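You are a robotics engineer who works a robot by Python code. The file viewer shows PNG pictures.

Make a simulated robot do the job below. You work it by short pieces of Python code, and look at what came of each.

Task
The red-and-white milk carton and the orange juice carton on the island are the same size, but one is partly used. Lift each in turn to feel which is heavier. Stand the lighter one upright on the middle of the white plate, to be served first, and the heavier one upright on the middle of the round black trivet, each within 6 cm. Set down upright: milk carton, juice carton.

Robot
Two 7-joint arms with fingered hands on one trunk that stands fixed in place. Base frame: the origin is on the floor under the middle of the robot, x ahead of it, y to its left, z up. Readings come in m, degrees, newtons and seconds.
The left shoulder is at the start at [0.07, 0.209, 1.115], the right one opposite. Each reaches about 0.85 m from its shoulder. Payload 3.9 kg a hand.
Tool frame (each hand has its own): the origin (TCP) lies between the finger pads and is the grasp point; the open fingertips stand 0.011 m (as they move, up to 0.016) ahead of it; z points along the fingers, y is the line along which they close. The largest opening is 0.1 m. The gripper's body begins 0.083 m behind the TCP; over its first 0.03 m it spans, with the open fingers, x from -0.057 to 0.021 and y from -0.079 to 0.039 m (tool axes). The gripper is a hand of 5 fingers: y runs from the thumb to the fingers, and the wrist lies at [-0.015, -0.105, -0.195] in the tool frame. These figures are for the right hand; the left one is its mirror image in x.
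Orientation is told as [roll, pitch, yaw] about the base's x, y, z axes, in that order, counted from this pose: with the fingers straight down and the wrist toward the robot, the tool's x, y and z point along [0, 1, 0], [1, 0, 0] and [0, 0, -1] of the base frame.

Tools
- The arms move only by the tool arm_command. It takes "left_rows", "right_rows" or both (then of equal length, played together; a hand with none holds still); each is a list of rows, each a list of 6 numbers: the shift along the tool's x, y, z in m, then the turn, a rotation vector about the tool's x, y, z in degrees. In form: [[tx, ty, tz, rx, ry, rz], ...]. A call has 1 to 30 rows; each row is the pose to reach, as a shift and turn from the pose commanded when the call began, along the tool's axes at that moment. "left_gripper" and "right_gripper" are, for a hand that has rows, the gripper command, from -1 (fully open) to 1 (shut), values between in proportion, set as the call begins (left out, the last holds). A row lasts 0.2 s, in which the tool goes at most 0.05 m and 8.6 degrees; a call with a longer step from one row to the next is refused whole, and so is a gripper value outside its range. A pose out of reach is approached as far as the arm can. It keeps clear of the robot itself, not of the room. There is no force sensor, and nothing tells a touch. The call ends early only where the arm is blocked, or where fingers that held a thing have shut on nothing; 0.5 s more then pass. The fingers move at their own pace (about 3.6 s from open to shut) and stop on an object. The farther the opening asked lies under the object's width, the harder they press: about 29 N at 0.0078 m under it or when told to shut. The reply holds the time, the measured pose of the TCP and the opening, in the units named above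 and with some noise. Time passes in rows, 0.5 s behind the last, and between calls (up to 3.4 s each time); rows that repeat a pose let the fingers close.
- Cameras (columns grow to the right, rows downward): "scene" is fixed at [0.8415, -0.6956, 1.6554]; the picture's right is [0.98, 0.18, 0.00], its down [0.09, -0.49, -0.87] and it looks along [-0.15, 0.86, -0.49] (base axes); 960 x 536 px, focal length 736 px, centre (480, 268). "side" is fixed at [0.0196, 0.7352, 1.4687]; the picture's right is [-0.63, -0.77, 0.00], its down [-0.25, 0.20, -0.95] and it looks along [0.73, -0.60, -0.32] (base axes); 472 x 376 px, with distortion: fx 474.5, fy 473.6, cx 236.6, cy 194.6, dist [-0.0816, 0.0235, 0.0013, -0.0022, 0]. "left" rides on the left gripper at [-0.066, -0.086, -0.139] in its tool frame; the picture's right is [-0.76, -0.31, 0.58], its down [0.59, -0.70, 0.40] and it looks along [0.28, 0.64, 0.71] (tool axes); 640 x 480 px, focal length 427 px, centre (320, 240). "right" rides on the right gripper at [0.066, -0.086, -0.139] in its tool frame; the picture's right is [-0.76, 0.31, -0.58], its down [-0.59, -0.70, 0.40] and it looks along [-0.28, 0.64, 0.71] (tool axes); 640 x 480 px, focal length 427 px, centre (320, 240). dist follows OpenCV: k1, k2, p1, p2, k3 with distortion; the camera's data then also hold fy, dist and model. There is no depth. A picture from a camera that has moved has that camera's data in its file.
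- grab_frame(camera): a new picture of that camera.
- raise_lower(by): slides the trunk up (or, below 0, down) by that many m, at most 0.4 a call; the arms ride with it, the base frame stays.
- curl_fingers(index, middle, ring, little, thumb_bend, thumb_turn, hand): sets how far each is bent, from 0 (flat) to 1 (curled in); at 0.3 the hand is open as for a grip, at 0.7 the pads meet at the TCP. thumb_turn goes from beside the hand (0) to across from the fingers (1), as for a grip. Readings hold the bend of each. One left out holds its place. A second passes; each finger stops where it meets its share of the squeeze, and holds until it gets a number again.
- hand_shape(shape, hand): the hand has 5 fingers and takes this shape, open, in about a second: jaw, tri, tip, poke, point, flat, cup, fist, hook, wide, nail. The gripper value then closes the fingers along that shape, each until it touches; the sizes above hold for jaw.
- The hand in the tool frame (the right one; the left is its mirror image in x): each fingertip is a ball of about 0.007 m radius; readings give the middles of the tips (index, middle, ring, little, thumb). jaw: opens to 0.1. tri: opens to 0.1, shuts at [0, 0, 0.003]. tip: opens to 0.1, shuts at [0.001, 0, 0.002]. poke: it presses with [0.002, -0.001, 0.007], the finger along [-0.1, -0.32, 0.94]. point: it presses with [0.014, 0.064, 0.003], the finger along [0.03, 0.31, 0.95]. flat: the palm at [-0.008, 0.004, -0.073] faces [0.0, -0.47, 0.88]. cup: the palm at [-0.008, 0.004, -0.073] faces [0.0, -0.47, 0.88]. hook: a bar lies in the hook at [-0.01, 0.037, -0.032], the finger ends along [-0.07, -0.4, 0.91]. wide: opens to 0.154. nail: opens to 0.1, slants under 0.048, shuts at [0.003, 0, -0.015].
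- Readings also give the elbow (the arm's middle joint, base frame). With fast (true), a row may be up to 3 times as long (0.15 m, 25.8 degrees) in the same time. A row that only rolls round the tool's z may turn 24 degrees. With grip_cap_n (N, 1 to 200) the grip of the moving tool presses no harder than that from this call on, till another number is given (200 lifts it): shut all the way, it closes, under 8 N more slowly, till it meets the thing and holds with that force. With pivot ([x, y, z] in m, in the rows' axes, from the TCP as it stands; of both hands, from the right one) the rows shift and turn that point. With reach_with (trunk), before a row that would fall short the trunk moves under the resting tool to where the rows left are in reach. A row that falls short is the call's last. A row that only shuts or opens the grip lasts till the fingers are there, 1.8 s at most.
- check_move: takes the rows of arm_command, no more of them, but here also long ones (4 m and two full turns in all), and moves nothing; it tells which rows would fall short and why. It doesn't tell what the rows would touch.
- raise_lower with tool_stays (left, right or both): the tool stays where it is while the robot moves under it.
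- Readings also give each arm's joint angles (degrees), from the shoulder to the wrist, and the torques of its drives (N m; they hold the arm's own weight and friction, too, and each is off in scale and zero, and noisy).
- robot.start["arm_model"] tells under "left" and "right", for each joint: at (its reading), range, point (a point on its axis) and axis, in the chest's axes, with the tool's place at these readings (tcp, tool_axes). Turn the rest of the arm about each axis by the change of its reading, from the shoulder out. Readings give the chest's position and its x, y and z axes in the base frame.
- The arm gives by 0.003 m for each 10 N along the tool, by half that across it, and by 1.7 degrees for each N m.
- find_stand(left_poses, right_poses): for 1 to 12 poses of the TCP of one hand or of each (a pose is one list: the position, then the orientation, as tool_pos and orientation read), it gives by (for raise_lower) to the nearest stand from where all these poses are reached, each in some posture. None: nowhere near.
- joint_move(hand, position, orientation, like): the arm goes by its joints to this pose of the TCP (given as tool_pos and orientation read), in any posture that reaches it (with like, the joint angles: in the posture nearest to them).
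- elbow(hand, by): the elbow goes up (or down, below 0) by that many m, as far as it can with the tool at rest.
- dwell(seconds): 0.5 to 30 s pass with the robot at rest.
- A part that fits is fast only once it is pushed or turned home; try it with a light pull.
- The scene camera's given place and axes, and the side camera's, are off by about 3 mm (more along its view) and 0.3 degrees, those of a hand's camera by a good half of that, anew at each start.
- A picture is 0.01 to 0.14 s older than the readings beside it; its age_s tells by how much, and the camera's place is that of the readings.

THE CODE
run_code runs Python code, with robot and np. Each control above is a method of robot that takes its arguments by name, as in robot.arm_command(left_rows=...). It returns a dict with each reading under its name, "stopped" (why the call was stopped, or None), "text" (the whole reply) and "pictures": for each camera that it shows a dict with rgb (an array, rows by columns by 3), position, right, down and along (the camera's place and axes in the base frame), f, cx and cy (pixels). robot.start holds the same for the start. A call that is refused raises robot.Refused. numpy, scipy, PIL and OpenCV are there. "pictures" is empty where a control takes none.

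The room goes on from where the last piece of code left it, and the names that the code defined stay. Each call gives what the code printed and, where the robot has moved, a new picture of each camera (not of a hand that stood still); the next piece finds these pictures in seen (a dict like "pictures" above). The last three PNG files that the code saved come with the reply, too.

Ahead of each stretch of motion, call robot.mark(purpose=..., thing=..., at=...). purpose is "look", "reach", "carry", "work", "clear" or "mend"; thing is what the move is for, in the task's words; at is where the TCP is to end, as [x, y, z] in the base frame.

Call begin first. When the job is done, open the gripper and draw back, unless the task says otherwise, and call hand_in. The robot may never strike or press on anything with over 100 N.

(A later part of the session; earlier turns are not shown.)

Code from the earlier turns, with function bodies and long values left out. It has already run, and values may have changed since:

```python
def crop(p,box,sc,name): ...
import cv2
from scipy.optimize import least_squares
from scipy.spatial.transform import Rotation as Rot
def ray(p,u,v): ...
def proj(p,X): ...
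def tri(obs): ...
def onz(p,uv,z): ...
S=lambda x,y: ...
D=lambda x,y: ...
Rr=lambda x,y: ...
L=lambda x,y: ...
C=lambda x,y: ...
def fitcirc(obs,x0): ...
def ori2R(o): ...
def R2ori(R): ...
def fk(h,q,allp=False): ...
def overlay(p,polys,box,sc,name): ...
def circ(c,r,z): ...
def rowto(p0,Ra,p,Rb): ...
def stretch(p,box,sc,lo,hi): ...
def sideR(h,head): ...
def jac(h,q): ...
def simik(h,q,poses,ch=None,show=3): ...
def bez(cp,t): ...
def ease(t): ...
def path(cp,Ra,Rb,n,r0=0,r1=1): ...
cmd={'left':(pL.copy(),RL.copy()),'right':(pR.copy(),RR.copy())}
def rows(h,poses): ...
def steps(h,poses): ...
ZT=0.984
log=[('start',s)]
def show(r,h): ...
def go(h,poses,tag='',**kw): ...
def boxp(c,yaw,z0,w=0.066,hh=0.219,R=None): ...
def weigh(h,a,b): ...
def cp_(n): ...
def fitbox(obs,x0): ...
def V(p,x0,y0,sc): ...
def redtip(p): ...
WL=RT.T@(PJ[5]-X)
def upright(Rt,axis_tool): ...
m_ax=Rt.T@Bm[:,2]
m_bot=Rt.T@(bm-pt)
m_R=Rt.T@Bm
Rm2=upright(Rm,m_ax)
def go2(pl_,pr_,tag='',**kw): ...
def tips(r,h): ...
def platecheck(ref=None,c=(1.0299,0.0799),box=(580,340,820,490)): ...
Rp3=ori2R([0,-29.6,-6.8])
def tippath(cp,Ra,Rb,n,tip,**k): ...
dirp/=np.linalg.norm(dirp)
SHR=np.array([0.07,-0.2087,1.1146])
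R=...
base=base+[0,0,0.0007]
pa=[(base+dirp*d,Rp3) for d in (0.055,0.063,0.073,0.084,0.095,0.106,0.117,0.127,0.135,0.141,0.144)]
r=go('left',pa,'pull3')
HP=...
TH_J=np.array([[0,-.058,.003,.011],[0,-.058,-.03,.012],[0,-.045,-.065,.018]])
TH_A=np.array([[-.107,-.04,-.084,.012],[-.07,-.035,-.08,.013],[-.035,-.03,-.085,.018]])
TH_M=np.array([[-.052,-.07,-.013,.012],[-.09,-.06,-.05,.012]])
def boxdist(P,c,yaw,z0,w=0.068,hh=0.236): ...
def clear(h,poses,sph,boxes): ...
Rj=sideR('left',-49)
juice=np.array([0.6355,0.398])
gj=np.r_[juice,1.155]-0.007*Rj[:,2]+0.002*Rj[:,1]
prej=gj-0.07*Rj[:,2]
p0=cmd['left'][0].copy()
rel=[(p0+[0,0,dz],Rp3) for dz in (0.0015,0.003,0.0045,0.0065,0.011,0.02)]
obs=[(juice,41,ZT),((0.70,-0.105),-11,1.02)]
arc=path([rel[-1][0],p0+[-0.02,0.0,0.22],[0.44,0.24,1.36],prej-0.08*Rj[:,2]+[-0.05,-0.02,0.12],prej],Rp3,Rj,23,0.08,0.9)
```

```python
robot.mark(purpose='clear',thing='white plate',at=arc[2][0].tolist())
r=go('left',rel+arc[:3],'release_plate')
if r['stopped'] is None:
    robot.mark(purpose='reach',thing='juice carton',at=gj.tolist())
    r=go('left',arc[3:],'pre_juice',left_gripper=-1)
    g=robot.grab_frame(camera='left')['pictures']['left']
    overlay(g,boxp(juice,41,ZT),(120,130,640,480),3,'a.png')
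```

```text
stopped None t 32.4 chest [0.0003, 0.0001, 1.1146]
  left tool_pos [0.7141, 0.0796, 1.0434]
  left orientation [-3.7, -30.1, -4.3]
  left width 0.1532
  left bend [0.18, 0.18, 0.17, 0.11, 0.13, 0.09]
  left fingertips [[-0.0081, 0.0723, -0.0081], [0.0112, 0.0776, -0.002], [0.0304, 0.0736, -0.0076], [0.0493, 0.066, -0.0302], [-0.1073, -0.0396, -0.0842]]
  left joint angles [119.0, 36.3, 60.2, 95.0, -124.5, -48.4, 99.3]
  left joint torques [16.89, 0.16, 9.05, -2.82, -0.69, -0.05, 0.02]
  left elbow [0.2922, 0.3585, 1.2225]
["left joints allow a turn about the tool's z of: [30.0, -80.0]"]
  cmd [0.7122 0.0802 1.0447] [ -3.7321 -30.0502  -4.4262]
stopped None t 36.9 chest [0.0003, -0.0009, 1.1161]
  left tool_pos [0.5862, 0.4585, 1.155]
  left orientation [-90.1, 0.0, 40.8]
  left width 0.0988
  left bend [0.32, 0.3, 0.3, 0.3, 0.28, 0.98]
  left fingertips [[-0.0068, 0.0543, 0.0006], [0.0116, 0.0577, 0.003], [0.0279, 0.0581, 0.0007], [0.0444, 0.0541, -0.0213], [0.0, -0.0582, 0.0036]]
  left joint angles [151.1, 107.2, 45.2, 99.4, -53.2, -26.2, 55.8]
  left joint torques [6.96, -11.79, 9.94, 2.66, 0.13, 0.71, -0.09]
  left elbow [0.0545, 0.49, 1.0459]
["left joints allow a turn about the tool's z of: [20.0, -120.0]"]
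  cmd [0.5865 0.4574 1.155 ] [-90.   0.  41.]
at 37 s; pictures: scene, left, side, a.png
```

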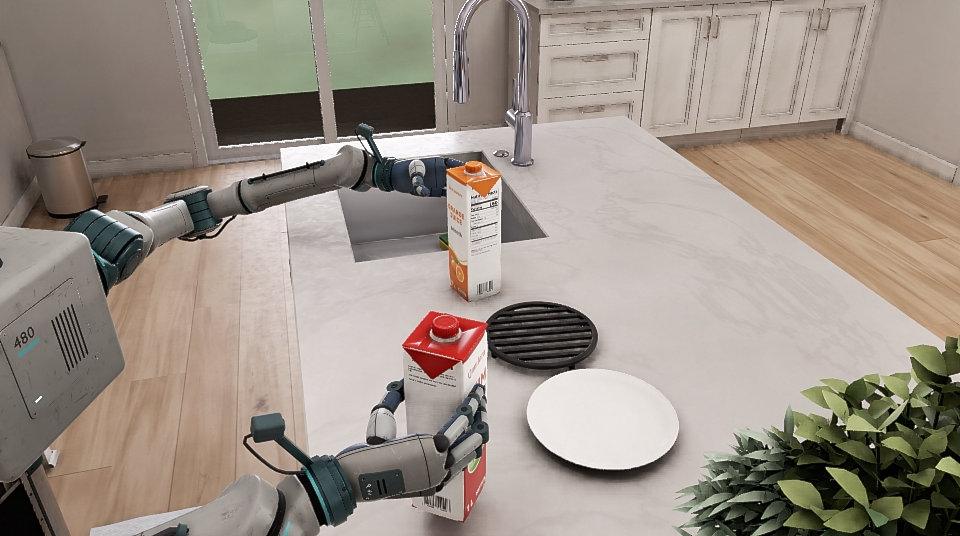

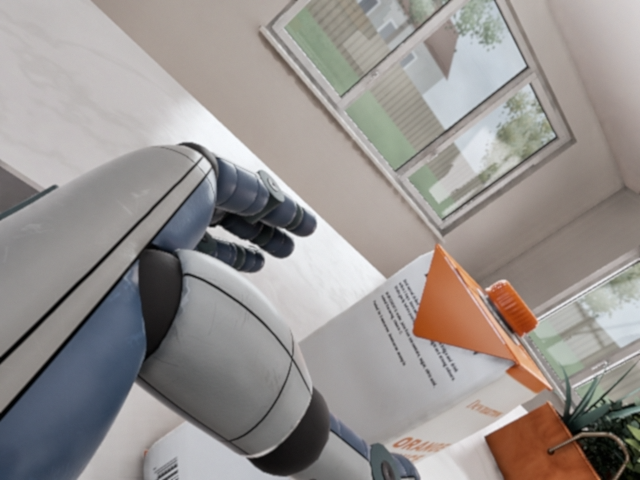

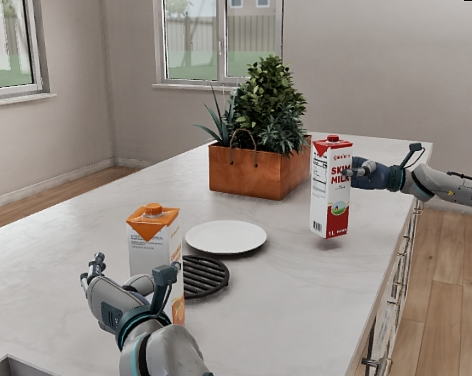

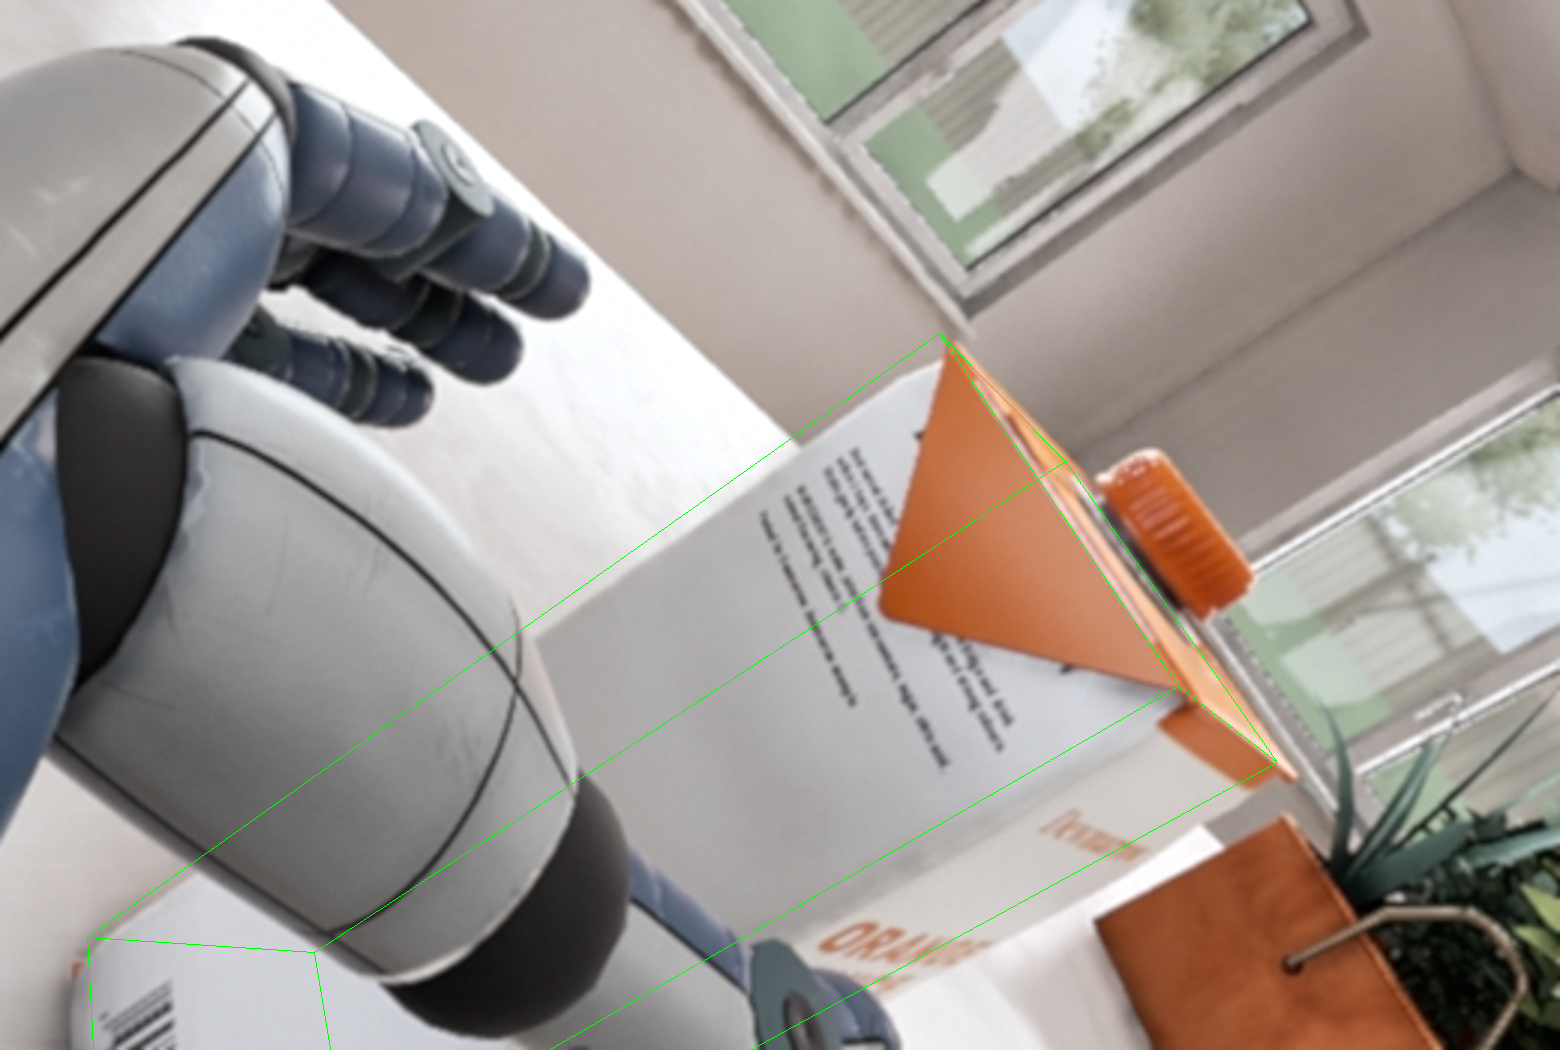

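```python
P5=dict(seen)
juice=np.array([0.635,0.397])
gj=np.r_[juice,1.155]-0.006*Rj[:,2]+0.003*Rj[:,1]
robot.mark(purpose='reach',thing='juice carton',at=gj.tolist())
r=go('left',path([prej,gj],Rj,Rj,5),'at_juice')
r=go('left',[(gj,Rj)]*8,'grip_juice',left_gripper=1,grip_cap_n=35)
```

```text
stopped None t 38.3 chest [0.0004, -0.0011, 1.1161]
  left tool_pos [0.6335, 0.4023, 1.1542]
  left orientation [-90.0, 0.0, 40.8]
  left width 0.0988
  left bend [0.32, 0.3, 0.3, 0.3, 0.28, 0.98]
  left fingertips [[-0.0068, 0.0543, 0.0006], [0.0116, 0.0577, 0.003], [0.0279, 0.0581, 0.0007], [0.0444, 0.0541, -0.0213], [0.0, -0.0582, 0.0036]]
  left joint angles [149.1, 93.6, 36.8, 99.7, -53.9, -9.1, 56.6]
  left joint torques [8.63, -11.12, 10.36, 0.93, -0.07, 0.84, -0.1]
  left elbow [0.0859, 0.4954, 1.1008]
["left joints allow a turn about the tool's z of: [0.0, 0.0]"]
  cmd [0.6333 0.4035 1.155 ] [-90.   0.  41.]
stopped None t 42.2 chest [0.0001, -0.0006, 1.116]
  left tool_pos [0.6341, 0.4038, 1.1544]
  left orientation [-89.7, -0.2, 40.8]
  left width 0.0533
  left bend [0.48, 0.48, 0.49, 0.5, 0.47, 0.99]
  left fingertips [[-0.0063, 0.0336, 0.0045], [0.0111, 0.0341, 0.0045], [0.0278, 0.0346, 0.0012], [0.0428, 0.0343, -0.0134], [-0.001, -0.0422, 0.0042]]
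  left joint angles [149.4, 93.4, 36.5, 99.5, -53.0, -9.1, 55.6]
  left joint torques [10.12, -11.92, 11.56, 0.7, 0.12, 1.29, 0.15]
  left elbow [0.0909, 0.4973, 1.1024]
["left joints allow a turn about the tool's z of: [0.0, 0.0]"]
  cmd [0.6333 0.4035 1.155 ] [-90.   0.  41.]
at 42 s; pictures: scene, left, side
```

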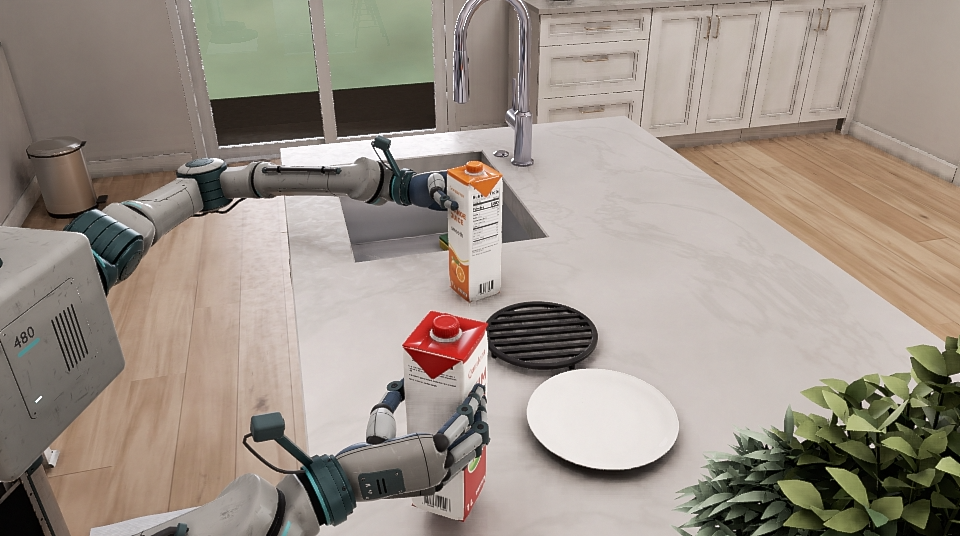

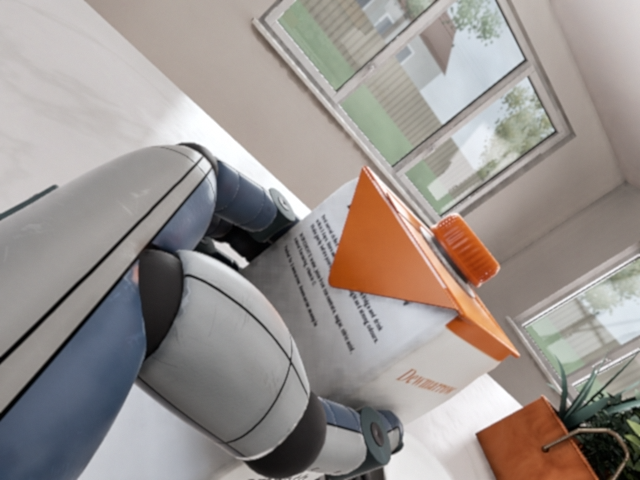

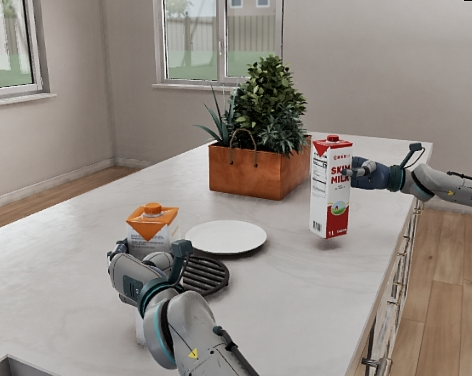

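```python
Pj0=dict(seen)
pa=[(gj+[0,0,dz],Rj) for dz in (0.002,0.005,0.009,0.015,0.022,0.028,0.031)]
robot.mark(purpose='work',thing='juice carton',at=(gj+[0,0,0.065]).tolist())
r=go('left',pa,'lift_juice')
LG=dict(log);weigh('left',LG['at_juice'],LG['lift_juice'])
```

```text
stopped None t 44.8 chest [0.0032, 0.001, 1.1154]
  left tool_pos [0.6352, 0.4037, 1.1841]
  left orientation [-89.8, 0.0, 40.9]
  left width 0.0529
  left bend [0.48, 0.48, 0.48, 0.49, 0.47, 1.0]
  left fingertips [[-0.0063, 0.0336, 0.0045], [0.0111, 0.0341, 0.0045], [0.0279, 0.0355, 0.0009], [0.0436, 0.0349, -0.0131], [0.001, -0.0422, 0.0035]]
  left joint angles [148.4, 92.5, 42.0, 99.4, -64.9, -13.3, 71.3]
  left joint torques [15.09, -12.36, 16.56, 0.69, 0.63, 2.98, 0.28]
  left elbow [0.095, 0.4971, 1.1097]
["left joints allow a turn about the tool's z of: [0.0, -110.0]"]
  cmd [0.6333 0.4035 1.186 ] [-90.   0.  41.]
Nm/kg [ 5.5104 -1.6208  5.5489  0.0038  0.4803  1.9283  0.3276] 
delta [ 6.46 -1.24  6.2  -0.24  0.7   2.14  0.38] 
per joint [  1.1723   0.7651   1.1173 -63.0019   1.4573   1.1098   1.1599] 
mass 1.129109334197118
at 45 s; pictures: scene, left, side
```

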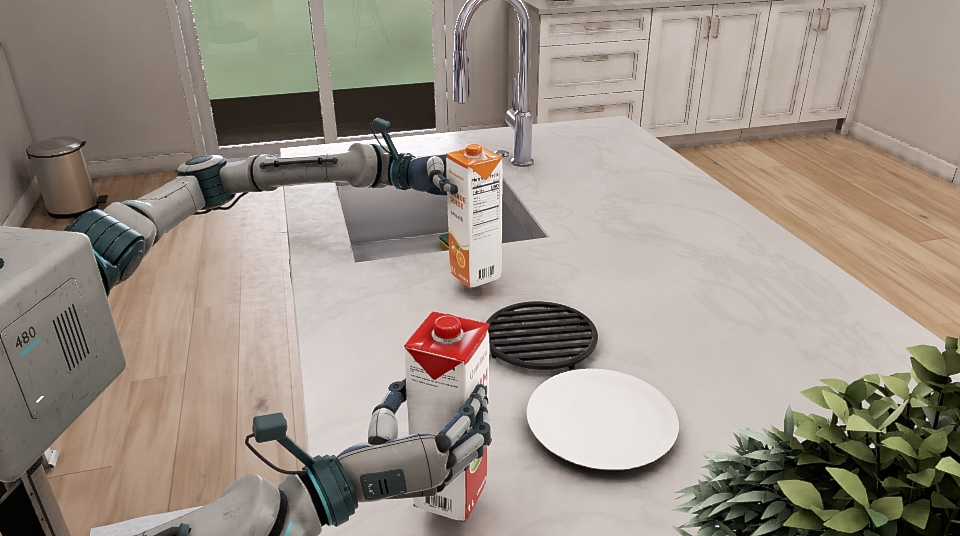

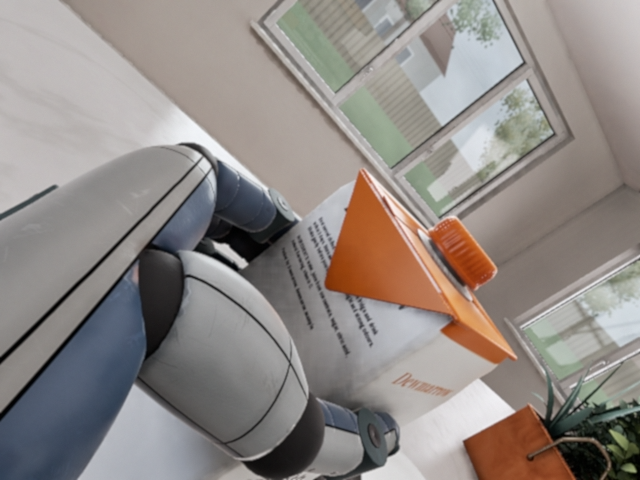

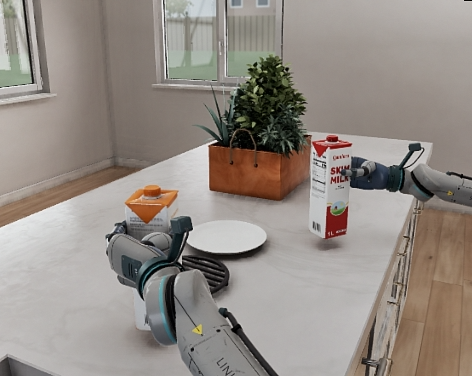

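```python
P6=dict(seen)
def plate_from_scene(p,seed,z=1.0015):
    g=cv2.GaussianBlur(p['rgb'].min(2),(0,0),0.6);m=(g>208).astype(np.uint8)
    n,lab=cv2.connectedComponents(m);mm=(lab==lab[seed[1],seed[0]]).astype(np.uint8)
    c=max(cv2.findContours(mm,cv2.RETR_EXTERNAL,cv2.CHAIN_APPROX_NONE)[0],key=len)[:,0]+0.5
    X=np.array([onz(p,uv,z)[:2] for uv in c])
    f=least_squares(lambda q:np.linalg.norm(X-q[:2],axis=1)-q[2],[*X.mean(0),.1],loss='cauchy',f_scale=0.002);return f.x,np.median(np.abs(f.fun))
print(plate_from_scene(seen['scene'],(600,420)))
pt=np.array(r['right_tool_pos']);Rt=ori2R(r['right_orientation']);show(r,'right')
b_=pt+Rt@m_bot
pc=plate_from_scene(seen['scene'],(600,420))[0][:2]
ov=boxp(b_,0,b_[2],R=Rt@m_R)+[circ(pc,0.1,1.0015)]+boxp(juice+[0.001,0],41,ZT+0.028)
overlay(seen['scene'],ov,(380,130,700,530),3,'a.png');overlay(seen['side'],ov,(110,120,380,340),5,'b.png')
g=robot.grab_frame(camera='right');print(redtip(g['pictures']['right']))
```

```text
(array([0.8688, 0.078 , 0.0985]), np.float64(0.000379733389362695))
stopped None t 44.8 chest [0.0032, 0.001, 1.1154]
  right tool_pos [0.6997, -0.1142, 1.1766]
  right orientation [95.8, -1.5, -10.2]
  right width 0.0539
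  right bend [0.47, 0.47, 0.47, 0.4, 0.47, 1.0]
  right fingertips [[0.0053, 0.0363, 0.0042], [-0.0119, 0.0361, 0.0035], [-0.0277, 0.0343, 0.0006], [-0.043, 0.0448, -0.0161], [-0.0005, -0.0401, 0.0038]]
  right joint angles [81.3, 55.2, 105.7, 86.4, -12.2, -14.9, 17.9]
  right joint torques [18.61, 1.45, 12.71, 1.09, 0.72, 0.6, 0.19]
  right elbow [0.2582, -0.4318, 1.095]
(array([218.564 , 234.8411]), array([ 137,  161,  137,  136, 7299], dtype=int32))
at 45 s; pictures: a.png, b.png
```

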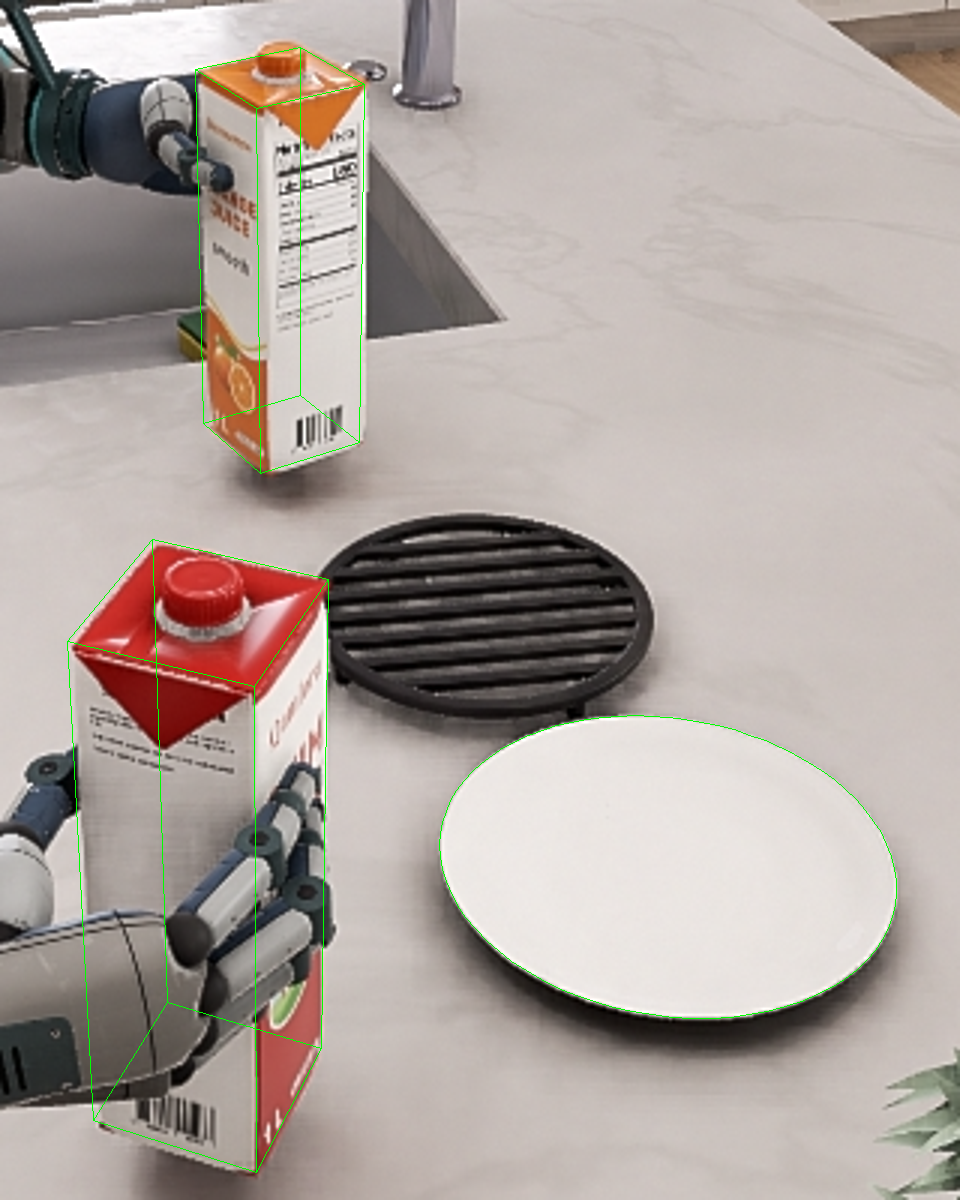

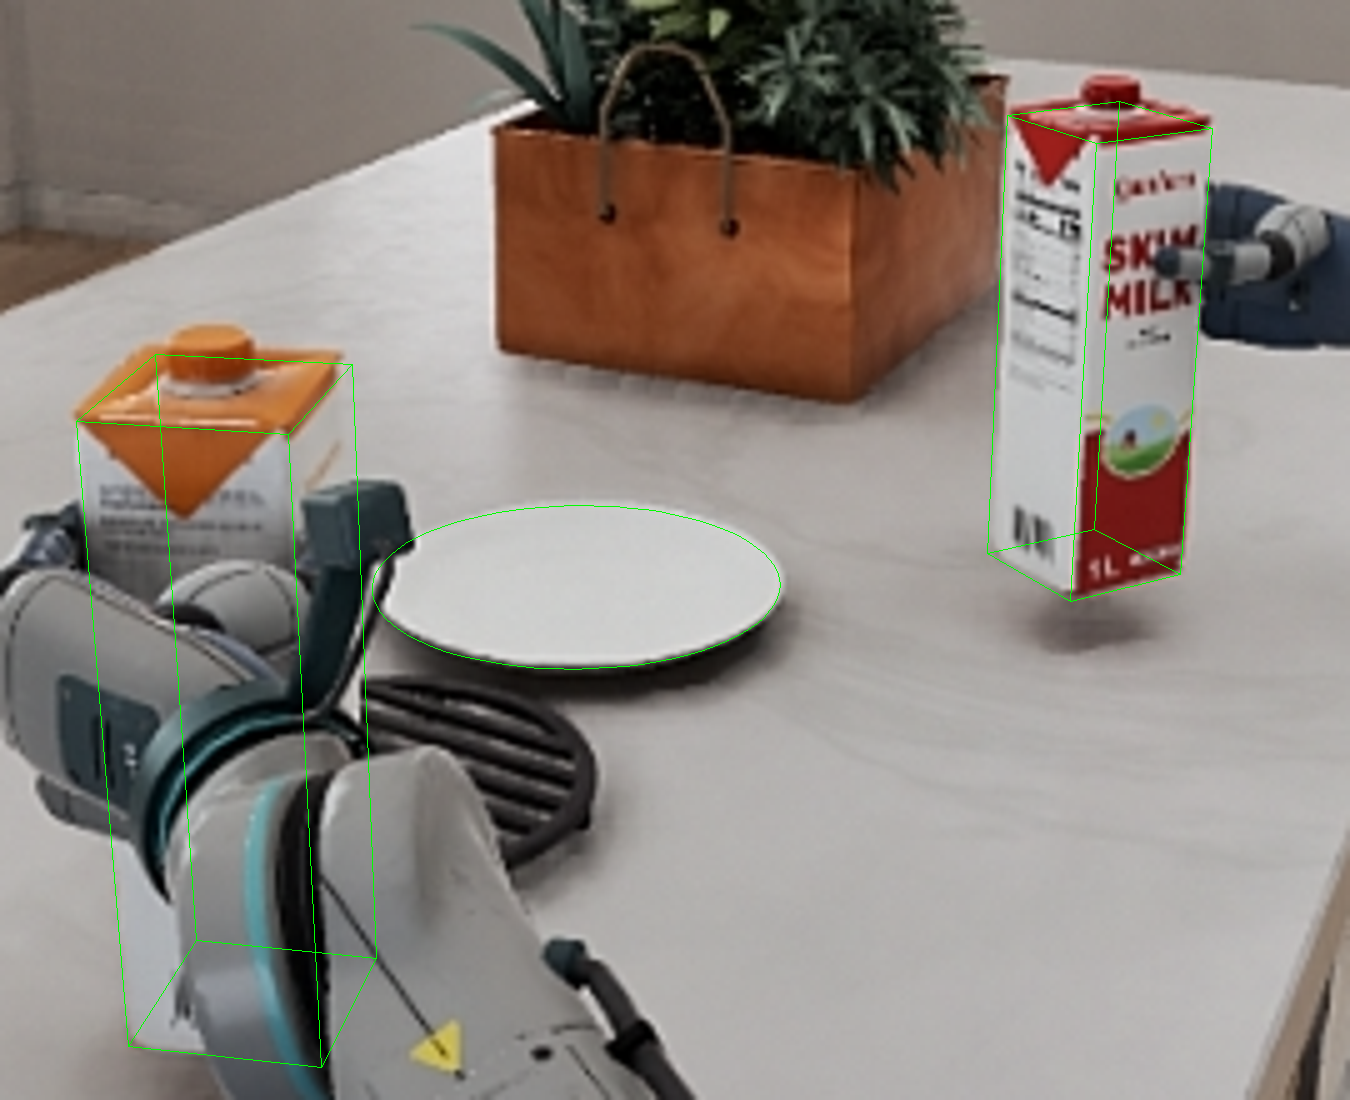

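```python
pc=np.array([0.867,0.0765])
Rm3=upright(sideR('right',48),m_ax)
b0=cmd['right'][0]+cmd['right'][1]@m_bot;b1=np.r_[pc-[0.002,0.001],0.998]
paR=tippath([b0,b0+[0.07,0.07,0.035],b1+[-0.015,-0.015,0.07],b1],Rm2,Rm3,15,m_bot,r1=0.85)
paL=path([cmd['left'][0],gj+[0,0,0.066]],Rj,Rj,6);paL+=[paL[-1]]*9
print(steps('right',paR),[(p+R@m_bot).round(3) for p,R in paR])
simik('right',r['right_joint angles'],paR)
ck=robot.check_move(left_rows=rows('left',paL),right_rows=rows('right',paR));print(ck['text'])
if 'every row is in reach' in ck['text']:
    robot.mark(purpose='carry',thing='milk carton',at=(paR[-1][0]-[0,0,0.008]).tolist())
    r=go2(paL,paR,'over_plate')
    pt=np.array(r['right_tool_pos']);Rt=ori2R(r['right_orientation']);b_=pt+Rt@m_bot;print('bottom',b_,Rt@m_ax)
    ov=boxp(b_,0,b_[2],R=Rt@m_R)+[circ(pc,0.1,1.0015)]
    G=lambda c:robot.grab_frame(camera=c)['pictures'][c]
    overlay(G('scene'),ov,(500,240,720,490),4,'a.png');overlay(G('side'),ov,(170,120,310,270),7,'b.png')
```

```text
(np.float64(0.024296681043751045), np.float64(3.132671446125547)) [array([ 0.708, -0.097,  1.024]), array([ 0.719, -0.085,  1.029]), array([ 0.732, -0.072,  1.034]), array([ 0.747, -0.056,  1.039]), array([ 0.763, -0.039,  1.044]), array([ 0.779, -0.021,  1.047]), array([ 0.795, -0.003,  1.048]), array([0.811, 0.014, 1.048]), array([0.824, 0.03 , 1.045]), array([0.836, 0.044, 1.04 ]), array([0.846, 0.055, 1.033]), array([0.854, 0.063, 1.024]), array([0.859, 0.069, 1.015]), array([0.863, 0.073, 1.006]), array([0.865, 0.076, 0.998])]
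0 [ 0.7056 -0.1077  1.184 ] [ 84.  54. 104.  86. -14. -12.  18.] elb [ 0.265 -0.424  1.1  ] wr [ 0.565 -0.275  1.145] 0.0001
3 [ 0.743  -0.0667  1.1993] [ 94.  45.  92.  81. -17.   3.  19.] elb [ 0.295 -0.391  1.13 ] wr [ 0.582 -0.215  1.161] 0.0001
6 [ 0.7896 -0.0128  1.2084] [101.  30.  82.  71. -14.  18.  15.] elb [ 0.331 -0.328  1.16 ] wr [ 0.607 -0.134  1.17 ] 0.0001
9 [0.8293 0.0348 1.1999] [101.  14.  78.  55. -11.  28.  12.] elb [ 0.353 -0.251  1.163] wr [ 0.631 -0.057  1.161] 0.0001
12 [0.8513 0.0612 1.1751] [ 97.   2.  77.  40. -12.  32.  12.] elb [ 0.358 -0.191  1.144] wr [ 0.645 -0.012  1.137] 0.0001
14 [0.857  0.0673 1.158 ] [ 95.  -1.  77.  35. -15.  30.  15.] elb [ 0.358 -0.174  1.132] wr [ 0.651 -0.006  1.12 ] 0.0001
every row is in reach
left fingertips at the last pose, as now bent (base frame): [[0.662, 0.423, 1.226], [0.662, 0.423, 1.209], [0.661, 0.426, 1.192], [0.652, 0.436, 1.176], [0.605, 0.373, 1.219]]
right fingertips at the last pose, as now bent (base frame): [[0.886, 0.046, 1.163], [0.887, 0.047, 1.146], [0.886, 0.046, 1.13], [0.883, 0.028, 1.113], [0.83, 0.097, 1.155]]
stopped None t 48.9 chest [0.0033, 0.001, 1.1149]
  left tool_pos [0.6335, 0.4031, 1.2204]
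  left orientation [-89.8, 0.1, 40.8]
  left width 0.0536
  left bend [0.48, 0.47, 0.48, 0.41, 0.47, 1.0]
  left fingertips [[-0.0052, 0.0341, 0.0039], [0.0124, 0.0354, 0.0043], [0.0292, 0.0355, 0.0001], [0.043, 0.0448, -0.0162], [-0.0006, -0.0423, 0.0044]]
  left joint angles [150.1, 90.4, 44.6, 98.0, -67.6, -17.6, 78.6]
  left joint torques [15.4, -12.54, 16.21, 0.07, 0.42, 3.1, 0.36]
  left elbow [0.0962, 0.4958, 1.1203]
stopped None t 48.9 chest [0.0033, 0.001, 1.1149]
  right tool_pos [0.8563, 0.0671, 1.1566]
  right orientation [96.0, -1.6, -42.3]
  right width 0.0547
  right bend [0.47, 0.47, 0.47, 0.4, 0.49, 1.0]
  right fingertips [[0.0059, 0.0366, 0.0036], [-0.0116, 0.0355, 0.004], [-0.0283, 0.0365, 0.0014], [-0.043, 0.0448, -0.0161], [-0.0005, -0.0401, 0.0038]]
  right joint angles [96.2, -0.6, 73.7, 36.2, -13.6, 30.9, 17.0]
  right joint torques [24.13, 1.23, 6.47, -3.43, -0.68, 0.46, 0.2]
  right elbow [0.3561, -0.1772, 1.1397]
["left joints allow a turn about the tool's z of: [0.0, -110.0]", "right joints allow a turn about the tool's z of: [50.0, -20.0]"]
cmd [0.6333 0.4035 1.221 ] [0.857  0.0673 1.158 ]
bottom [0.8639 0.0757 0.9966] [ 0.0027 -0.0025  1.    ]
at 49 s; pictures: scene, right, left, side, a.png, b.png
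```

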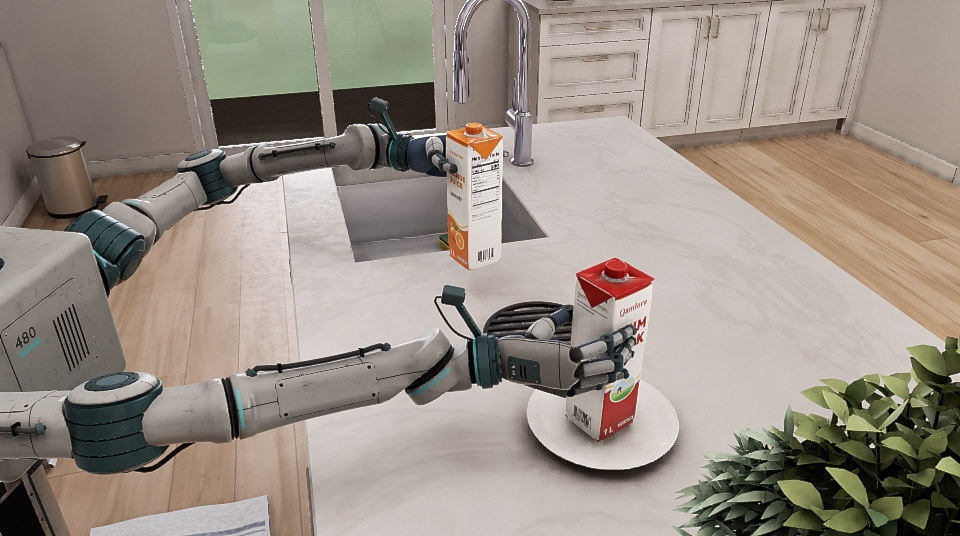

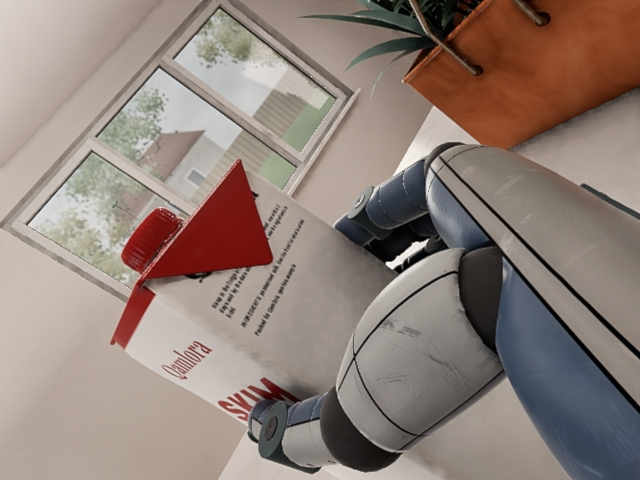

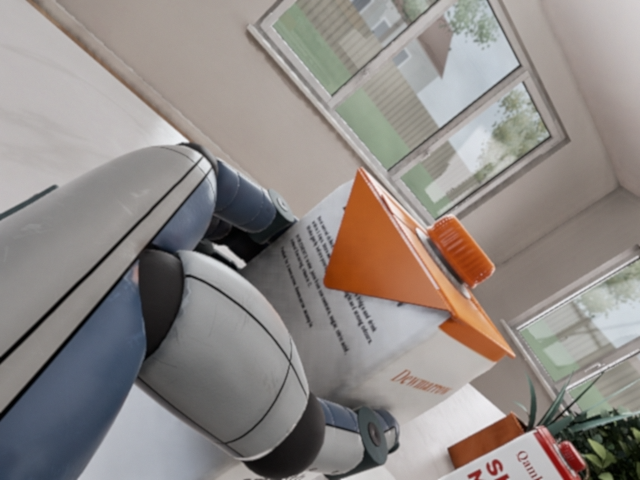

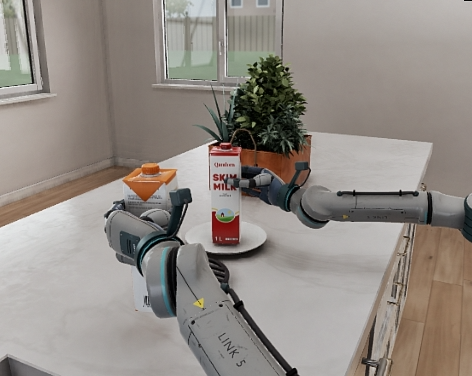

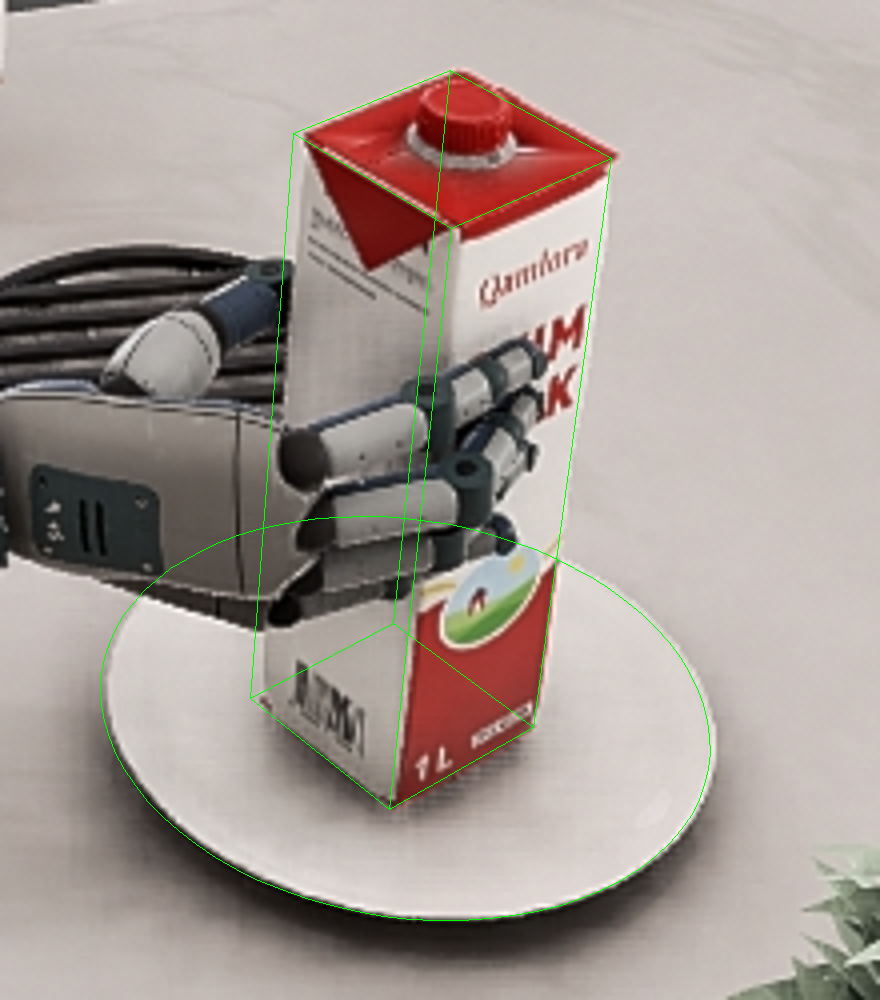

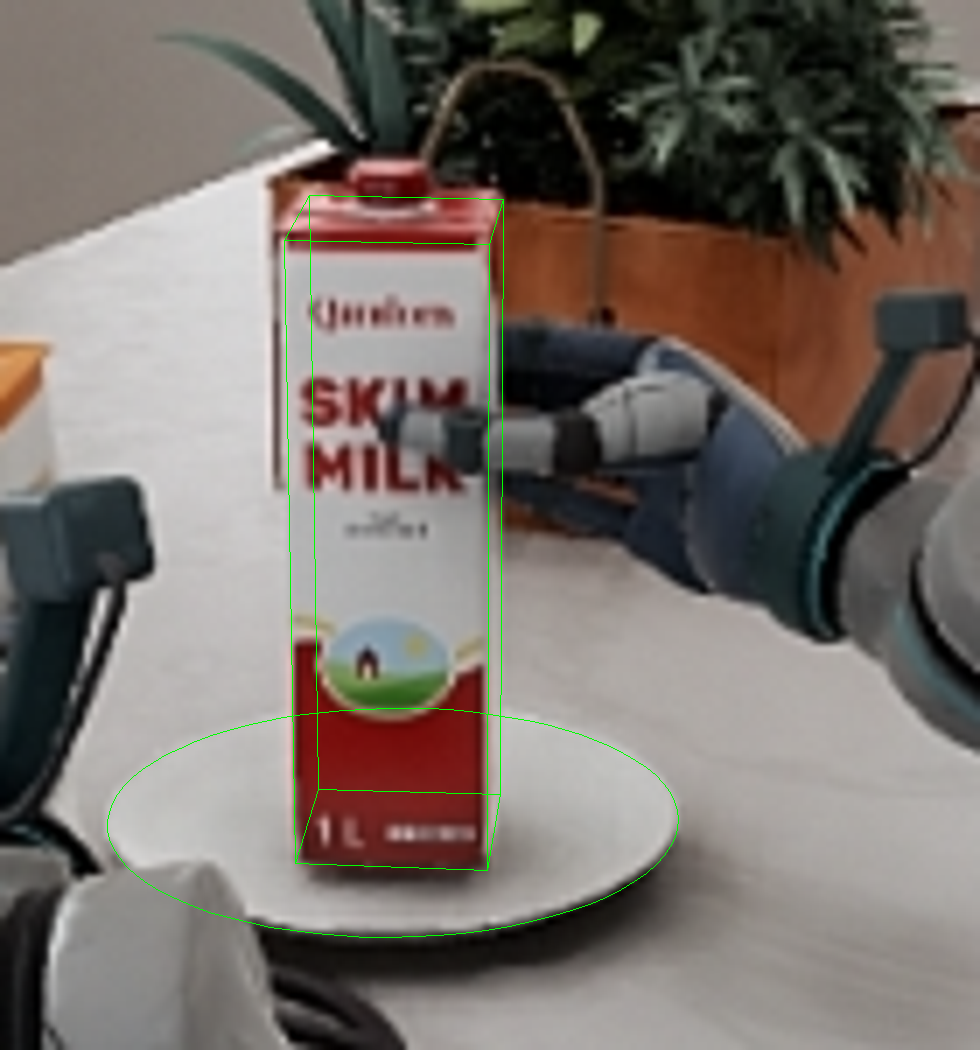

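```python
p0=cmd['right'][0].copy()
r=go('right',[(p0-[0,0,d],Rm3) for d in (0.003,0.0055,0.0075,0.009)],'down_milk')
LG=dict(log);weigh('right',LG['over_plate'],LG['down_milk'])
print('bottom',np.array(r['right_tool_pos'])+ori2R(r['right_orientation'])@m_bot)
```

```text
stopped None t 50.2 chest [0.003, 0.0011, 1.115]
  right tool_pos [0.8567, 0.0668, 1.1495]
  right orientation [96.2, -1.6, -42.2]
  right width 0.0547
  right bend [0.47, 0.47, 0.47, 0.4, 0.47, 1.0]
  right fingertips [[0.0059, 0.0366, 0.0036], [-0.0116, 0.0355, 0.004], [-0.0283, 0.0365, 0.0014], [-0.043, 0.0448, -0.0161], [0.0001, -0.0401, 0.0043]]
  right joint angles [95.5, -0.7, 73.5, 36.1, -15.5, 31.2, 18.5]
  right joint torques [21.03, 0.63, 5.72, -3.08, -0.47, 0.44, 0.15]
  right elbow [0.3576, -0.1751, 1.1367]
["right joints allow a turn about the tool's z of: [50.0, -20.0]"]
  cmd [0.857  0.0673 1.149 ] [ 96.      -1.8117 -42.095 ]
Nm/kg [ 7.6974  0.2587  2.5918 -1.613  -0.5873  0.6959  0.3185] 
delta [-3.1  -0.6  -0.75  0.35  0.21 -0.02 -0.05] 
per joint [-0.4027 -2.319  -0.2894 -0.217  -0.3576 -0.0287 -0.157 ] 
mass -0.38349730775177343
bottom [0.8647 0.0758 0.9896]
at 50 s; pictures: scene, right, side
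```

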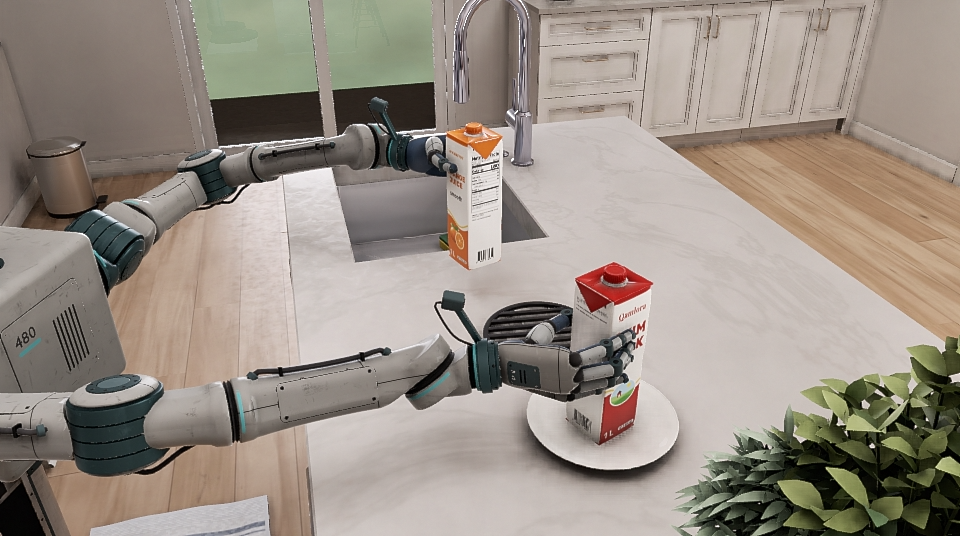

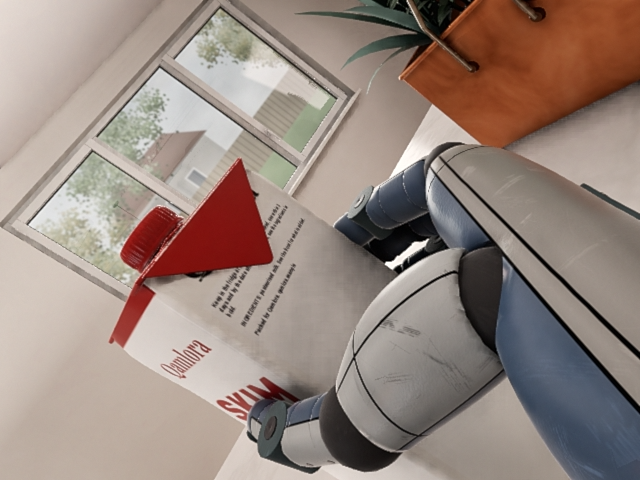

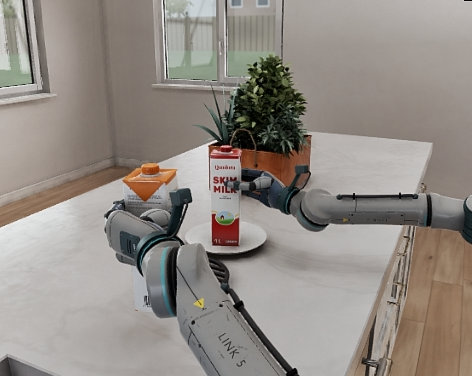

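```python
restR=np.array([0.62,-0.18,1.19])
robot.mark(purpose='clear',thing='milk carton',at=restR.tolist())
r=go('right',[cmd['right']],'open_milk',right_gripper=-1)
g=G('scene');crop(g,(430,110,520,280),7,'a.png');g2=G('left');crop(g2,(300,150,540,400),4,'b.png');g3=G('side');crop(g3,(110,150,200,320),7,'c.png')
P7=dict(scene=g,left=g2,side=g3)
```

```text
stopped None t 52.1 chest [0.002, 0.0016, 1.1153]
  right tool_pos [0.856, 0.0686, 1.1475]
  right orientation [96.1, -1.7, -42.2]
  right width 0.0999
  right bend [0.3, 0.3, 0.31, 0.3, 0.26, 0.98]
  right fingertips [[0.0052, 0.0565, -0.0005], [-0.0112, 0.0572, 0.0047], [-0.0278, 0.0573, 0.0001], [-0.043, 0.0537, -0.021], [0.0002, -0.0575, 0.0035]]
  right joint angles [95.2, -1.0, 73.4, 35.7, -15.6, 31.0, 18.6]
  right joint torques [20.13, 0.73, 5.15, -2.74, -0.45, 0.25, 0.0]
  right elbow [0.3542, -0.1727, 1.1334]
["right joints allow a turn about the tool's z of: [50.0, -20.0]"]
  cmd [0.857  0.0673 1.149 ] [ 96.      -1.8117 -42.095 ]
at 52 s; pictures: scene, right, side, a.png, b.png, c.png
```

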